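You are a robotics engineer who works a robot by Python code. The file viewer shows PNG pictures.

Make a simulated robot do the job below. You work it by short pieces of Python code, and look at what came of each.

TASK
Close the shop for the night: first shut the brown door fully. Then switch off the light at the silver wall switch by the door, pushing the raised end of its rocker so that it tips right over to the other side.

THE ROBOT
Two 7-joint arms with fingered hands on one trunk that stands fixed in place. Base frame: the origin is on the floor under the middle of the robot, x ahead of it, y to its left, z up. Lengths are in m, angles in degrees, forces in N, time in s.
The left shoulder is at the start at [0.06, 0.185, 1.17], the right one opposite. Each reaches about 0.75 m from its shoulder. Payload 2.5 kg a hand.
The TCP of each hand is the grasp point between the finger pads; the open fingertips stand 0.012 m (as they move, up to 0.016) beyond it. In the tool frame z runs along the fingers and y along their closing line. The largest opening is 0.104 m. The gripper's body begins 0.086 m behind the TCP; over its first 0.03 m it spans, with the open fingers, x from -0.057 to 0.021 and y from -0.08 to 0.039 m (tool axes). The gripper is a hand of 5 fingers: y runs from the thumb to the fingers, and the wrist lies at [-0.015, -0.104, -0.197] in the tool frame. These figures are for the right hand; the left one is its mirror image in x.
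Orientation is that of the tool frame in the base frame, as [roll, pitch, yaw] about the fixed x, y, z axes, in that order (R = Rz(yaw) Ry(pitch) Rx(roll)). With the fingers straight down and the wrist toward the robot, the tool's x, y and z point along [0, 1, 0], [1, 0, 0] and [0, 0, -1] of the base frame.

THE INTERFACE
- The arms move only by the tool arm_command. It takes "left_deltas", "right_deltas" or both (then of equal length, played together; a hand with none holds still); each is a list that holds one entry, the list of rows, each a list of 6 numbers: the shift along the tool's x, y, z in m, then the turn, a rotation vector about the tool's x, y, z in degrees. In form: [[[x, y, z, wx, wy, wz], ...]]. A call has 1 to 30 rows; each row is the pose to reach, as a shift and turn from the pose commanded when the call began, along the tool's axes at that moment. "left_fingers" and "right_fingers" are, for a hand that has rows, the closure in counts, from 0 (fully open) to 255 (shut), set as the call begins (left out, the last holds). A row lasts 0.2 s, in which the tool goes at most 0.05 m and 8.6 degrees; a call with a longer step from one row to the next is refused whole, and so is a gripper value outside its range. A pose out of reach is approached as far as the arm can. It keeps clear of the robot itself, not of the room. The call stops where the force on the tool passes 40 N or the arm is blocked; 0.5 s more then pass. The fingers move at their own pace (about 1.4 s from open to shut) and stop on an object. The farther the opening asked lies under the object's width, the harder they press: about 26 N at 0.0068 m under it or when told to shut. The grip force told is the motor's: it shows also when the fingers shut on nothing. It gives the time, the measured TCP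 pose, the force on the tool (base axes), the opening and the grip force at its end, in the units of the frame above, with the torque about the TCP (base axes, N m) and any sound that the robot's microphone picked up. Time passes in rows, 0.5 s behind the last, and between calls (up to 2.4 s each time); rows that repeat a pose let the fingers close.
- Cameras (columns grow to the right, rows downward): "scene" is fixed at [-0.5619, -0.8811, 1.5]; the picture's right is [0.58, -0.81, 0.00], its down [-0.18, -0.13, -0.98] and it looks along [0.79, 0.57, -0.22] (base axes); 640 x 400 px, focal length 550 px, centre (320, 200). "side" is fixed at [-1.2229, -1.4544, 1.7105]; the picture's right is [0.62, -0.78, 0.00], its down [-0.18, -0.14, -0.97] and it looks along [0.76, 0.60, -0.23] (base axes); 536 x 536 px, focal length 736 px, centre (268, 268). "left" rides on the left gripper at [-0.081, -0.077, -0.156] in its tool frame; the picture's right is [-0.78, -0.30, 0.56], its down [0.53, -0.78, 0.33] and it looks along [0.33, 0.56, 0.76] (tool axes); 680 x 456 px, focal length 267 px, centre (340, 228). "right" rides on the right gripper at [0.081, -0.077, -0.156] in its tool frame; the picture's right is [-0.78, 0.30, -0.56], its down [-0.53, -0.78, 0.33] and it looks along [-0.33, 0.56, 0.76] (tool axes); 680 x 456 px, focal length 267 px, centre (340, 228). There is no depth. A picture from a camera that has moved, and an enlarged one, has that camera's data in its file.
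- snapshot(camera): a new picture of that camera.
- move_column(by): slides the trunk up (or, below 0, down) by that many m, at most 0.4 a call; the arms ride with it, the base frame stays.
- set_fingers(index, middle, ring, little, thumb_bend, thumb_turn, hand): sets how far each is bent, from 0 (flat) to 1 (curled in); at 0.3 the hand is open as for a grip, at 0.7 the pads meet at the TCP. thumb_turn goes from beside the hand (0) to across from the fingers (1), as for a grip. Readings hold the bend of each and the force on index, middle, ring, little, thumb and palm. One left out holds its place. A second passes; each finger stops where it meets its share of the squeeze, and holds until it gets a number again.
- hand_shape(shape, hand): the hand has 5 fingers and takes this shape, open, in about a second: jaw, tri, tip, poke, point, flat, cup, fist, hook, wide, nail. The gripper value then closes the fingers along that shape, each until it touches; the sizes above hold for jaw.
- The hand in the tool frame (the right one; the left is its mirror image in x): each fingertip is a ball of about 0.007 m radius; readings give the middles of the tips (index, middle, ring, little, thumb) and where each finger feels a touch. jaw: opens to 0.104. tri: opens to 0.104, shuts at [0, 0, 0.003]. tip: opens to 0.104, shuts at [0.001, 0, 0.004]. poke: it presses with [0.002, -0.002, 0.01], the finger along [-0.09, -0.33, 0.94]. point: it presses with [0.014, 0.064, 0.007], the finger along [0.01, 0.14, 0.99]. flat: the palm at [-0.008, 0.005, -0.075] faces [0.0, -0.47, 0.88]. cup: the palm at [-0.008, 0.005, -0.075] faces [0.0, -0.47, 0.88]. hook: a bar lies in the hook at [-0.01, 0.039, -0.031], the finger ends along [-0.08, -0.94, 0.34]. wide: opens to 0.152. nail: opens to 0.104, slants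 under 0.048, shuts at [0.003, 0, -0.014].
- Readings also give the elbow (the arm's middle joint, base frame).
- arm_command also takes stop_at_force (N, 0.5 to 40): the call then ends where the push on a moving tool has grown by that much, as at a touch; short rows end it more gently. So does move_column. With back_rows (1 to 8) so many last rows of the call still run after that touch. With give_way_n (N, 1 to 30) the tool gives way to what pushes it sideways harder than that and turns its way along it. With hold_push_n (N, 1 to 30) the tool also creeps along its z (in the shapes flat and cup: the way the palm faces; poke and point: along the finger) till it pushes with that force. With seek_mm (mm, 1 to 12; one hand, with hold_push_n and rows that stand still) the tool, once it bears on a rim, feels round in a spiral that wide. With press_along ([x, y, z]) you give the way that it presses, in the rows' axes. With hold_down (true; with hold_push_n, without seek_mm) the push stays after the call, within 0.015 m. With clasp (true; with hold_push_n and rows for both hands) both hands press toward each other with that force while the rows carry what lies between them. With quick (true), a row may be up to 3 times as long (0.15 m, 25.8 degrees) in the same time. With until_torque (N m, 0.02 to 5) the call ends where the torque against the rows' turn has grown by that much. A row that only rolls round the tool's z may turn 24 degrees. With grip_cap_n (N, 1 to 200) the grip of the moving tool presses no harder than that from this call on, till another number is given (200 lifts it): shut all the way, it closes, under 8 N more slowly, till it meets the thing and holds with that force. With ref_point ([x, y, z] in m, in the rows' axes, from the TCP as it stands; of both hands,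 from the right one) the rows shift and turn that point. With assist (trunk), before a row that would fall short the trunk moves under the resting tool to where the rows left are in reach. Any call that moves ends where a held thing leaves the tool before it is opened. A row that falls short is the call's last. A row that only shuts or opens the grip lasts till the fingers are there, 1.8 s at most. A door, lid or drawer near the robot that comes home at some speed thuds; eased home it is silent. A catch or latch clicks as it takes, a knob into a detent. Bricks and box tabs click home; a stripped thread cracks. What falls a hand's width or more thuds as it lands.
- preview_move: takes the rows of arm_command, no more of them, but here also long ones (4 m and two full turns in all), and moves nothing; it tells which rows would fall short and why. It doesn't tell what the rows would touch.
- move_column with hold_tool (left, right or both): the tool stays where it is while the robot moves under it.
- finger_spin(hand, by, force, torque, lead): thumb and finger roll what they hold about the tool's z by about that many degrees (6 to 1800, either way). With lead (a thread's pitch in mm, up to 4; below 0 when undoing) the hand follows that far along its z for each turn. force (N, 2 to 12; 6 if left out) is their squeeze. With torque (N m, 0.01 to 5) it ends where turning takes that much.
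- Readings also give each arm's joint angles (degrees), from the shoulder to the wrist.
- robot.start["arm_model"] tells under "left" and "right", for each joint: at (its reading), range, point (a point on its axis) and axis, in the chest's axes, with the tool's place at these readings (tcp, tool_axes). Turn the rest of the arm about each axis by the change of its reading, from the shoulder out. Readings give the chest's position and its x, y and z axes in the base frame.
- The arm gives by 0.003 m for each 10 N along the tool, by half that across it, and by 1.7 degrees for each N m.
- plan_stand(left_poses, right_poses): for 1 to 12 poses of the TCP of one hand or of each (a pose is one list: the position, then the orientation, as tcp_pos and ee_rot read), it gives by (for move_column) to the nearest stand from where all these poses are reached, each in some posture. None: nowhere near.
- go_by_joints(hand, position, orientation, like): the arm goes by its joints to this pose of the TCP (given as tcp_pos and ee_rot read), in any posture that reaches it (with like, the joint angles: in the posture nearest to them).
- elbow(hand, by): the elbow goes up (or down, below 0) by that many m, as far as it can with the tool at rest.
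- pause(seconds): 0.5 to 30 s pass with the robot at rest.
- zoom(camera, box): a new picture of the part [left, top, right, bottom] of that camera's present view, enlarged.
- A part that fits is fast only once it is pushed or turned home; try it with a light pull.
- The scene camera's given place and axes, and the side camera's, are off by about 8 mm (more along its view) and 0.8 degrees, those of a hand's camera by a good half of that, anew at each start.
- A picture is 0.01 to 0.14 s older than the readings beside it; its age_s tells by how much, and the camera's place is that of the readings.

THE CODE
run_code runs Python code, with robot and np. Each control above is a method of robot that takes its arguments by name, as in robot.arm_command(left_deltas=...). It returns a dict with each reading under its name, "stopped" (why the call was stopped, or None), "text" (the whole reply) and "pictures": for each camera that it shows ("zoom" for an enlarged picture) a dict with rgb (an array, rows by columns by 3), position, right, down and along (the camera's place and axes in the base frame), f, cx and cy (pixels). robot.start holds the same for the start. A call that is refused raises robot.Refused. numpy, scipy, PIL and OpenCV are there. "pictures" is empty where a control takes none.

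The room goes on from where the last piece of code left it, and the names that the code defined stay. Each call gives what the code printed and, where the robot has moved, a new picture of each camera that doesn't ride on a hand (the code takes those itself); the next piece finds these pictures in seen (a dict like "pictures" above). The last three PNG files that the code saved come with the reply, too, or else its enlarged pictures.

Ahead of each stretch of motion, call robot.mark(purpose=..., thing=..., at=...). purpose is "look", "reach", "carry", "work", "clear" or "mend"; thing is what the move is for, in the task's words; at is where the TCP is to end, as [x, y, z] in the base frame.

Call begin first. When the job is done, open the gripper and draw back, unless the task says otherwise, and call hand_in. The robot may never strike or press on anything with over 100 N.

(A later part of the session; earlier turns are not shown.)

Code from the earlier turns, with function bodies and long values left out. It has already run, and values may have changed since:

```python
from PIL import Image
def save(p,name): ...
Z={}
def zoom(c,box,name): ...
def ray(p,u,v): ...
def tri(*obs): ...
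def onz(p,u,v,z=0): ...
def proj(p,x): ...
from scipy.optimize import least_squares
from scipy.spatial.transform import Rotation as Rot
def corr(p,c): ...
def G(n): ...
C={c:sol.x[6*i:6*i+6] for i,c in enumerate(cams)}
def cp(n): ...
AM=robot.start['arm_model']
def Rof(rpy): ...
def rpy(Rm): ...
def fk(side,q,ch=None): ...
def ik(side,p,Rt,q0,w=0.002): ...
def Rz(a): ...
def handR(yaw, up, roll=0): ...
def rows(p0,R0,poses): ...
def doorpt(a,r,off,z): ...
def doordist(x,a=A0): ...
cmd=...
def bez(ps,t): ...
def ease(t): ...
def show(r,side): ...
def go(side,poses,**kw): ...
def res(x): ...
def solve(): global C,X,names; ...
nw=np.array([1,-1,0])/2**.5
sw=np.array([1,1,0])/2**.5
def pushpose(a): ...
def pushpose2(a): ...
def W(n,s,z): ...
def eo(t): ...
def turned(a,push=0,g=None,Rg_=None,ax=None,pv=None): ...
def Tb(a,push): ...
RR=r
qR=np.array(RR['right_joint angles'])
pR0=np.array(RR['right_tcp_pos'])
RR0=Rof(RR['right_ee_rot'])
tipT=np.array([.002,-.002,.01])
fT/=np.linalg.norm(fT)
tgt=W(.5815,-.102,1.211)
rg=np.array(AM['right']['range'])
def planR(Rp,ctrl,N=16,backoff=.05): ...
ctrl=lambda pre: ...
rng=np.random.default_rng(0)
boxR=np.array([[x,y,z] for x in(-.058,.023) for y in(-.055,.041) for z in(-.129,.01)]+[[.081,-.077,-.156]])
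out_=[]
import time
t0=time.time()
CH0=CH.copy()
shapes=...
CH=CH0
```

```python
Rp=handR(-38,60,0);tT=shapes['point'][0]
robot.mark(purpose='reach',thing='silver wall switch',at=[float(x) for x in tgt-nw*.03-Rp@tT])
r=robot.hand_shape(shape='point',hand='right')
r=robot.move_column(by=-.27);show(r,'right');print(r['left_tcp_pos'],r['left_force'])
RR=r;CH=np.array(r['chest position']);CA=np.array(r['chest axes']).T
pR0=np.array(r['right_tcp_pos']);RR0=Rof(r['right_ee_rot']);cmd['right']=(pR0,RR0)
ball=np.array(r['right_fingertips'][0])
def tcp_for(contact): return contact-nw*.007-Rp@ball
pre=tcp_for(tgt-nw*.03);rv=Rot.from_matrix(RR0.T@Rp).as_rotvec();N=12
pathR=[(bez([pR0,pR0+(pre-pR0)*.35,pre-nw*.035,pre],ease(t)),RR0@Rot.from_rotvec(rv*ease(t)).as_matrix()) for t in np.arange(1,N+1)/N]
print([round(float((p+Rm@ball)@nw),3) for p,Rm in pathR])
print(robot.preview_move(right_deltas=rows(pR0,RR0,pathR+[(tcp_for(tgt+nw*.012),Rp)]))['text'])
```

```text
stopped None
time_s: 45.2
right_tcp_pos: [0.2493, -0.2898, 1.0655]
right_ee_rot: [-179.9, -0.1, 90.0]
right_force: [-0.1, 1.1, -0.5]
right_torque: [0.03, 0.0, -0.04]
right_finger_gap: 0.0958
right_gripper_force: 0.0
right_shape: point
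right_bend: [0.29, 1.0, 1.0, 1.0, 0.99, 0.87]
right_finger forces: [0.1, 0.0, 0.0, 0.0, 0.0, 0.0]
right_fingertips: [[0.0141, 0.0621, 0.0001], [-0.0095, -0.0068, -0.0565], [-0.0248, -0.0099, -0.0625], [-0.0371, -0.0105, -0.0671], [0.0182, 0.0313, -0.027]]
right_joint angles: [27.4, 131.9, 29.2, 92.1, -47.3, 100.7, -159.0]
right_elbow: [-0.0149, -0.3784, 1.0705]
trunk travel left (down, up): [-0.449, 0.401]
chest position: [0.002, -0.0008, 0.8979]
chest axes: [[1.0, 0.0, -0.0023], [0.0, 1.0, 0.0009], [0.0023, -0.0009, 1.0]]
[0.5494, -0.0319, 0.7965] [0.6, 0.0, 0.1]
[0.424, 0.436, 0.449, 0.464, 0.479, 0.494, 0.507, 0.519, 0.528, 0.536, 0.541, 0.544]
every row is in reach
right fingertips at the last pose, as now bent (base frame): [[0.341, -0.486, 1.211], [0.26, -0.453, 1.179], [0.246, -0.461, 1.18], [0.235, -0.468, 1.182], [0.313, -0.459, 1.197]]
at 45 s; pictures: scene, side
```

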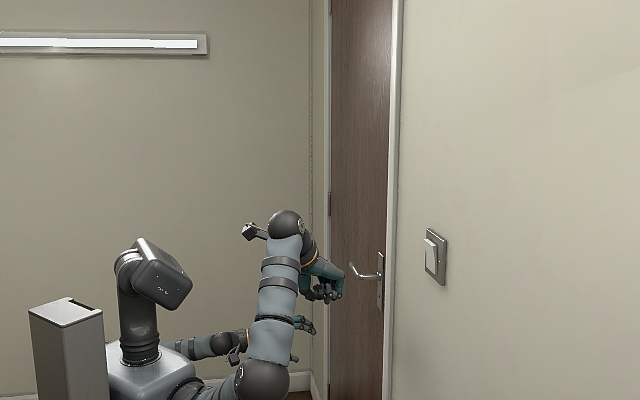

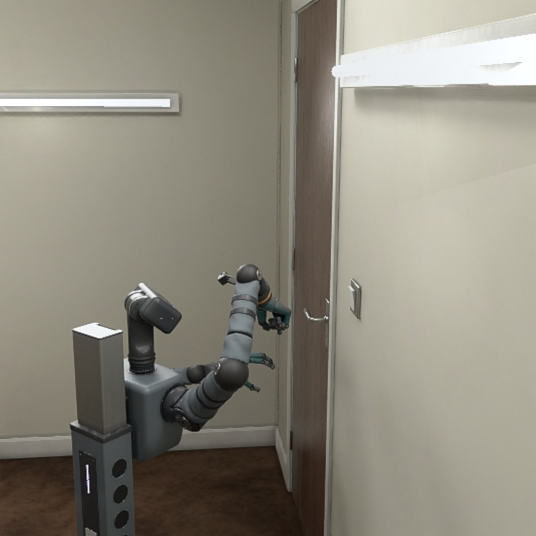

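```python
r=go('right',pathR);RR=r
tipw=np.array(r['right_tcp_pos'])+Rof(r['right_ee_rot'])@np.array(r['right_fingertips'][0]);print('tip n,s,z',tipw@nw,tipw@sw,tipw[2])
r_=robot.snapshot(camera='right');P5=r_['pictures']['right'];save(P5,'r.png')
c=proj(P5,tgt);print(c)
zoom('right',[int(c[0]-110),int(c[1]-75),int(c[0]+110),int(c[1]+75)],'zq_sw');zoom('scene',[380,210,480,300],'zs_sw2');
```

```text
stopped None
time_s: 48.7
right_tcp_pos: [0.2765, -0.4475, 1.1575]
right_ee_rot: [120.3, -0.1, 52.2]
right_force: [-0.5, -0.7, -0.5]
right_torque: [-0.03, 0.0, 0.0]
right_finger_gap: 0.0958
right_gripper_force: 0.1
right_shape: point
right_bend: [0.29, 1.0, 1.0, 1.0, 0.99, 0.87]
right_finger forces: [0.1, 0.1, 0.0, 0.1, 0.0, 0.0]
right_fingertips: [[0.0141, 0.0621, 0.0001], [-0.0095, -0.0068, -0.0565], [-0.0248, -0.0099, -0.0625], [-0.0371, -0.0105, -0.0671], [0.0182, 0.0313, -0.027]]
right_joint angles: [61.7, 113.7, 8.7, 118.3, -115.9, 80.7, -136.6]
right_elbow: [-0.0275, -0.428, 0.9667]
right joints allow a turn about the tool's z of: [100.0, -20.0]
trunk travel left (down, up): [-0.449, 0.401]
chest position: [0.0019, -0.0011, 0.8979]
chest axes: [[1.0, 0.0, -0.0022], [0.0, 1.0, 0.0012], [0.0022, -0.0012, 1.0]]
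tip n,s,z 0.5413595997869307 -0.1030815598813121 1.2110909384739694
[335.33676366 204.69566564]
zq_sw (456, 680, 3) {'position': array([ 0.188 , -0.2761,  1.1695]), 'right': array([-0.7391, -0.4099,  0.5347]), 'down': array([-0.4092, -0.3574, -0.8396]), 'along': array([ 0.5352, -0.8392,  0.0965]), 'f': 811.1, 'cx': 355.2, 'cy': 301.0, 'age_s': 0.016}
zs_sw2 (400, 640, 3) {'position': array([-0.5619, -0.8811,  1.5   ]), 'right': array([ 0.5826, -0.8128,  0.    ]), 'down': array([-0.1751, -0.1255, -0.9765]), 'along': array([ 0.7937,  0.5689, -0.2154]), 'f': 2442.2, 'cx': -168.9, 'cy': -44.4, 'age_s': 0.041}
at 49 s; pictures: scene, side, r.png, zq_sw.png, zs_sw2.png
```

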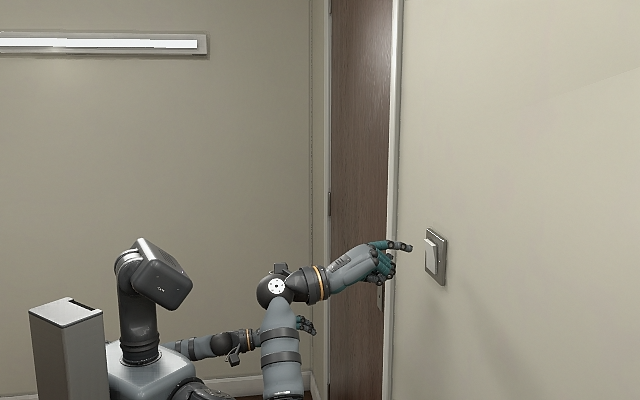

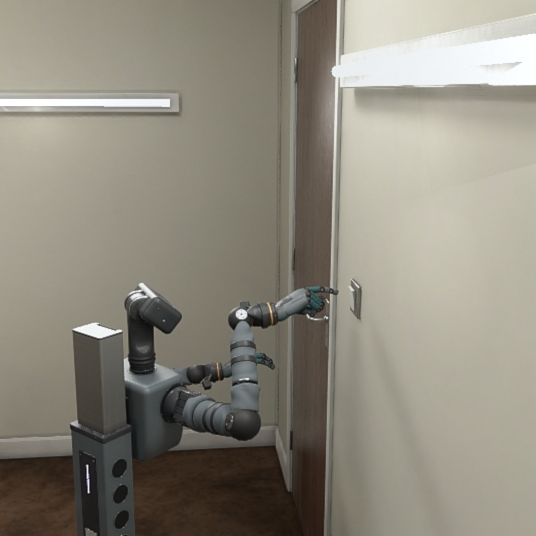

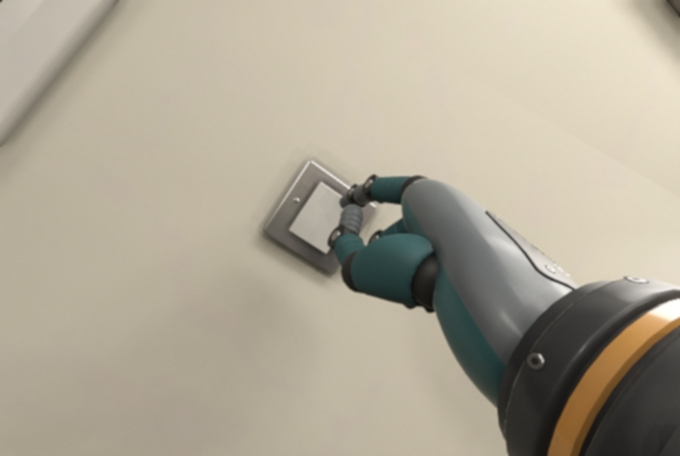

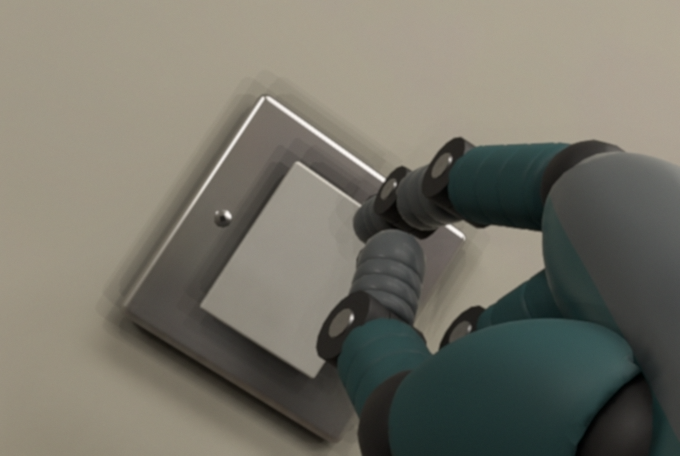

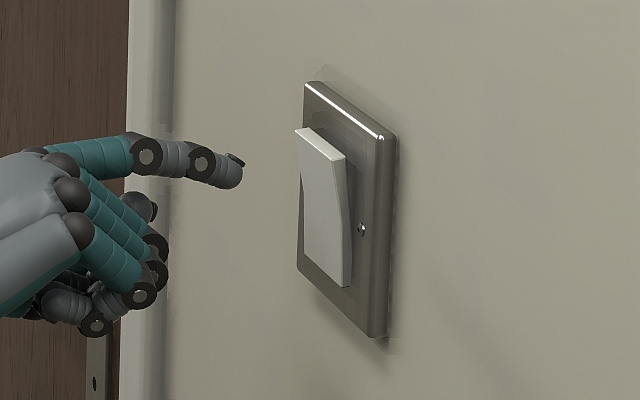

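```python
Zq=Z['zq_sw'];Zs=Z['zs_sw2']
print('tip proj',proj(Zq,tipw),proj(Zs,tipw),proj(corr(Zs,C['scene']),tipw))
def align(p,x,uv):
    o,d=ray(p,*uv);t=(x-o)/np.linalg.norm(x-o);c=np.zeros(6);c[3:]=np.cross(d,t);return corr(p,c)
Aq=align(Zq,tipw,(372,222));As=align(Zs,tipw,(229,173))
f=lambda t:(round(t[0]@nw,4),round(t[0]@sw,4),t[0][2],t[1])
for nm,a,b in [('rocker top left',(298,162),(295,130)),('rocker bottom left',(201,304),(305,254)),('rocker bottom right',(312,378),(340,288)),('plate top left',(265,97),(305,83)),('plate top right',(465,238),(380,137))]:
    print(nm,f(tri((Aq,*a),(As,*b))),f(tri((corr(Zq,np.zeros(6)),*a),(corr(Zs,C['scene']),*b))))
```

```text
tip proj [376.39790414 224.96730844] [228.59226156 142.10289269] [222.5381106  169.59494743]
rocker top left (np.float64(0.5775), np.float64(-0.0801), np.float64(1.2208), [0.0005, 0.0005]) (np.float64(0.5803), np.float64(-0.079), np.float64(1.2202), [0.0007, 0.0007])
rocker bottom left (np.float64(0.5841), np.float64(-0.0798), np.float64(1.167), [0.0005, 0.0005]) (np.float64(0.5876), np.float64(-0.0788), np.float64(1.166), [0.0015, 0.0015])
rocker bottom right (np.float64(0.5836), np.float64(-0.1222), np.float64(1.1663), [0.0001, 0.0001]) (np.float64(0.587), np.float64(-0.1215), np.float64(1.1655), [0.001, 0.001])
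plate top left (np.float64(0.5887), np.float64(-0.0606), np.float64(1.2348), [0.0012, 0.0012]) (np.float64(0.5913), np.float64(-0.0593), np.float64(1.2342), [0.0001, 0.0001])
plate top right (np.float64(0.5893), np.float64(-0.1424), np.float64(1.2348), [0.0005, 0.0005]) (np.float64(0.5922), np.float64(-0.1416), np.float64(1.2346), [0.0005, 0.0005])
at 49 s; pictures: none, as the robot has not moved
```

```python
p0,R0=cmd['right']
robot.mark(purpose='work',thing='silver wall switch',at=[float(x) for x in p0+nw*.039])
r=go('right',[(p0+nw*d+sw*.0015*min(1,d/.02),R0) for d in (.005,.01,.015,.02,.025,.029,.032,.035,.038,.041,.044,.047,.05)],stop_at_force=10)
tipw=np.array(r['right_tcp_pos'])+Rof(r['right_ee_rot'])@np.array(r['right_fingertips'][0]);print('tip n,s,z',tipw@nw,tipw@sw,tipw[2])
zoom('scene',[380,210,480,300],'zs_sw3');zoom('side',[315,255,405,345],'zd_sw3');
```

```text
stopped stopped in row 12 (right hand): the force on the tool changed by as much as was asked; the commanded pose now lies on the row's line, as far along as the tool got
time_s: 51.7
right_tcp_pos: [0.3076, -0.4722, 1.1602]
right_ee_rot: [118.6, 0.0, 52.5]
right_force: [-3.4, 2.5, -0.4]
right_torque: [-0.17, -0.12, 0.05]
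right_finger_gap: 0.0
right_gripper_force: 0.2
right_shape: point
right_bend: [0.28, 1.0, 1.0, 1.0, 0.99, 0.87]
right_finger forces: [4.0, 0.1, 0.0, 0.1, 0.0, 0.0]
right_fingertips: [[0.0146, 0.0629, -0.0001], [-0.0095, -0.0068, -0.0565], [-0.0248, -0.0099, -0.0625], [-0.0371, -0.0105, -0.0671], [0.0182, 0.0313, -0.027]]
right_touch: [[0.0106, 0.0697, 0.0047], -, -, -, -]
right_joint angles: [59.8, 110.0, 5.0, 114.6, -122.2, 74.8, -138.0]
right_elbow: [-0.0135, -0.4347, 0.9631]
right joints allow a turn about the tool's z of: [120.0, -20.0]
trunk travel left (down, up): [-0.452, 0.398]
chest position: [0.0006, -0.0022, 0.8972]
chest axes: [[1.0, 0.0001, -0.0014], [-0.0001, 1.0, 0.0005], [0.0014, -0.0005, 1.0]]
heard: click
stopped in row 12 (right hand): the force on the tool changed by as much as was asked; the commanded pose now lies on the row's line, as far along as the tool got
tip n,s,z 0.579261263446059 -0.09799603436304116 1.215472998340214
zs_sw3 (400, 640, 3) {'position': array([-0.5619, -0.8811,  1.5   ]), 'right': array([ 0.5826, -0.8128,  0.    ]), 'down': array([-0.1751, -0.1255, -0.9765]), 'along': array([ 0.7937,  0.5689, -0.2154]), 'f': 2442.2, 'cx': -168.9, 'cy': -44.4, 'age_s': 0.027}
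zd_sw3 (536, 536, 3) {'position': array([-1.2229, -1.4544,  1.7105]), 'right': array([ 0.6199, -0.7847,  0.    ]), 'down': array([-0.1778, -0.1404, -0.974 ]), 'along': array([ 0.7643,  0.6038, -0.2265]), 'f': 4385.2, 'cx': -279.9, 'cy': 77.4, 'age_s': 0.043}
at 52 s; pictures: scene, side, zs_sw3.png, zd_sw3.png
```

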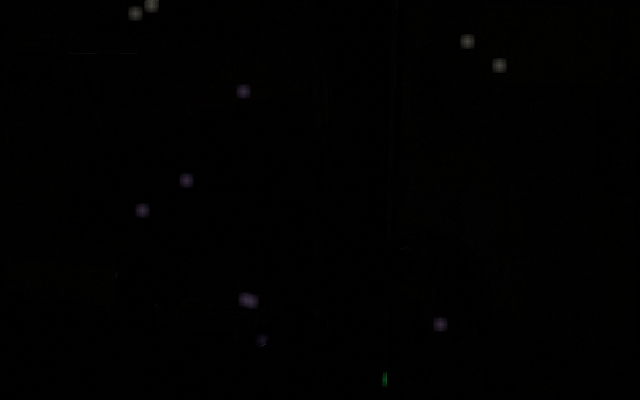

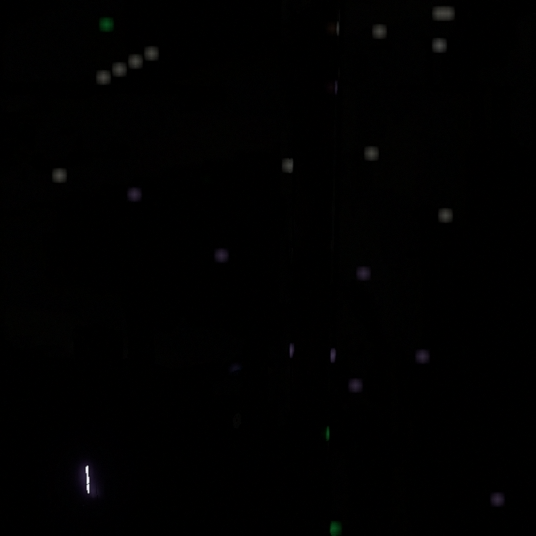

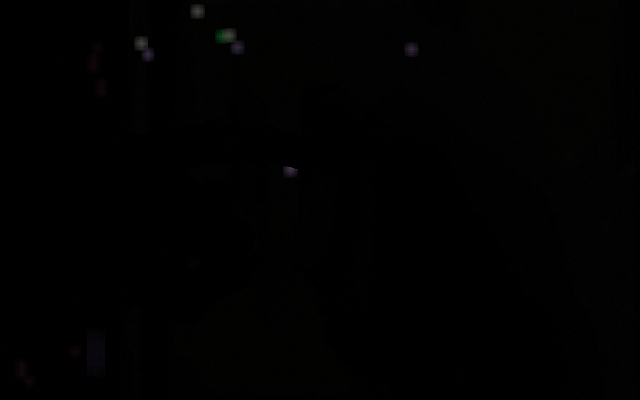

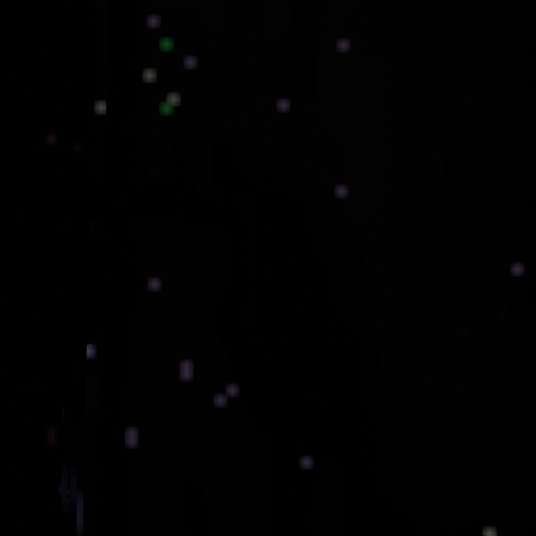

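```python
p0,R0=cmd['right']
end=p0-nw*.085+np.array([0,0,-.01])
robot.mark(purpose='clear',thing='silver wall switch',at=[float(x) for x in end])
outR=[(bez([p0,p0-nw*.05,end],t),R0) for t in(.07,.22,.45,.7,.9,1)]
pv=robot.preview_move(right_deltas=rows(p0,R0,outR))['text'];print(pv)
if pv.startswith('every row'):
    r=go('right',outR)
import cv2
def bright(c,box,name,n=6):
    acc=[]
    for i in range(n):
        p=(robot.zoom(camera=c,box=box)['pictures']['zoom'] if box else robot.snapshot(camera=c)['pictures'][c]);acc.append(np.asarray(p['rgb'],float))
    a=np.median(acc,0).mean(2);a=cv2.GaussianBlur(a,(0,0),1.5);lo,hi=np.percentile(a,[1,96]);print(name,lo,hi)
    Image.fromarray((np.clip((a-lo)/(hi-lo+1e-6),0,1)**.7*255).astype(np.uint8)).save(name+'.png');return p
bright('scene',[380,210,480,300],'b1');bright('right',None,'b2');bright('scene',None,'b3');
```

```text
every row is in reach
right fingertips at the last pose, as now bent (base frame): [[0.281, -0.423, 1.203], [0.2, -0.39, 1.171], [0.185, -0.397, 1.172], [0.175, -0.405, 1.174], [0.252, -0.395, 1.189]]
stopped None
time_s: 53.3
right_tcp_pos: [0.2473, -0.4149, 1.1469]
right_ee_rot: [119.8, 0.1, 52.1]
right_force: [0.0, -0.1, -0.5]
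right_torque: [0.0, 0.03, -0.02]
right_finger_gap: 0.0962
right_gripper_force: 0.0
right_shape: point
right_bend: [0.29, 1.0, 1.0, 1.0, 0.99, 0.87]
right_finger forces: [0.0, 0.0, 0.1, 0.1, 0.1, 0.1]
right_fingertips: [[0.0146, 0.0629, -0.0001], [-0.0095, -0.0068, -0.0565], [-0.0248, -0.0099, -0.0625], [-0.0371, -0.0105, -0.0671], [0.0182, 0.0313, -0.027]]
right_joint angles: [65.9, 117.3, 11.1, 125.2, -110.3, 85.7, -132.9]
right_elbow: [-0.0494, -0.4227, 0.9658]
right joints allow a turn about the tool's z of: [90.0, -30.0]
trunk travel left (down, up): [-0.452, 0.398]
chest position: [0.0011, -0.0027, 0.8972]
chest axes: [[1.0, 0.0, -0.002], [0.0, 1.0, 0.0011], [0.002, -0.0011, 1.0]]
b1 0.033132712724655886 2.483518267696495
b2 0.03537914497082863 3.647272509496612
b3 0.0343274704655388 1.6220336040689125
at 53 s; pictures: scene, side, b1.png, b2.png, b3.png
```

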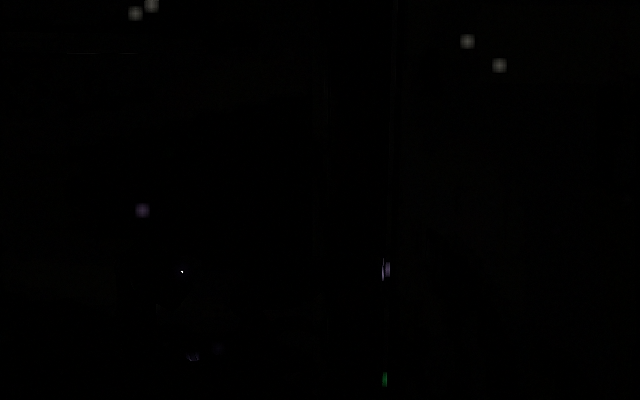

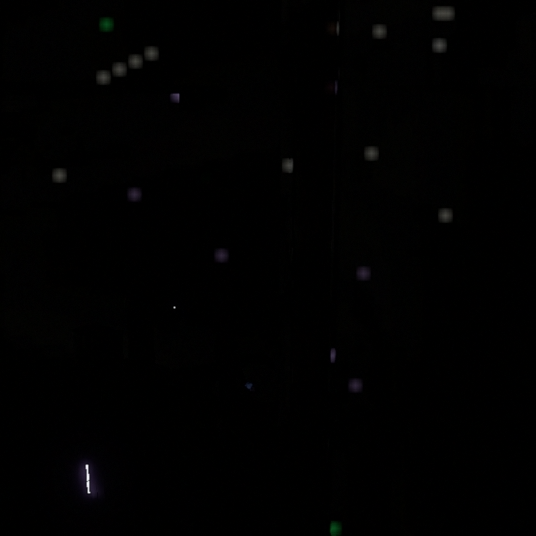

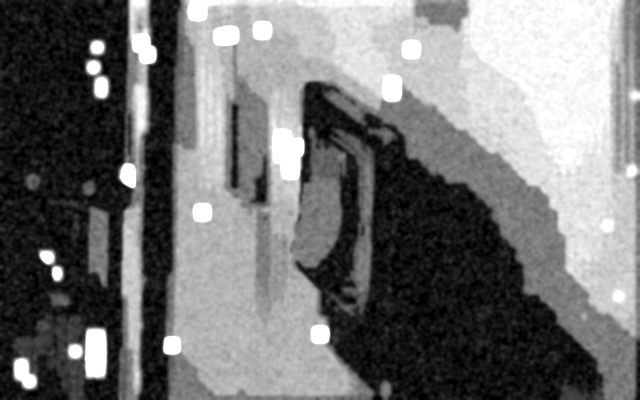

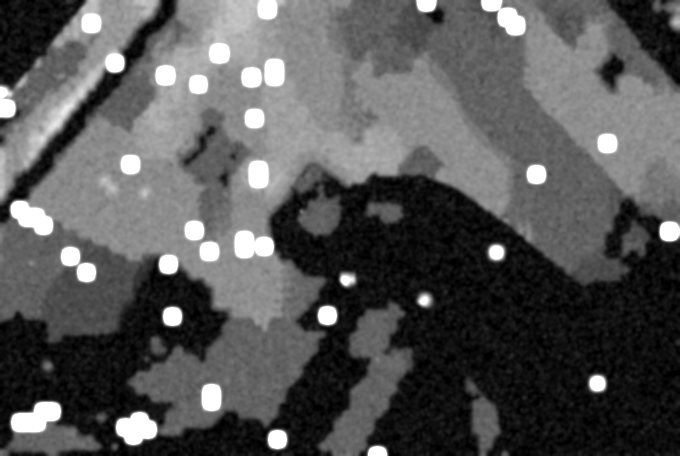

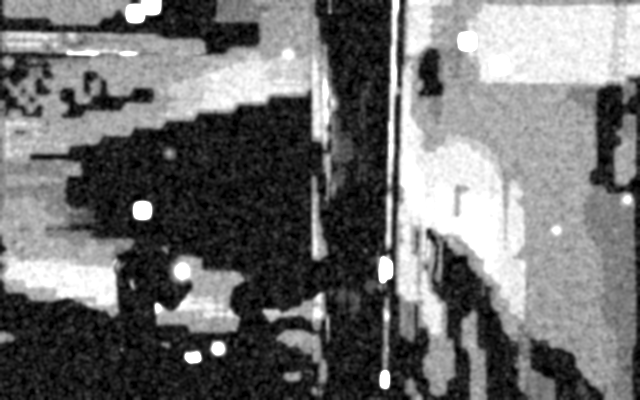

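Request:
hand_in()

```text
Handed in.
```

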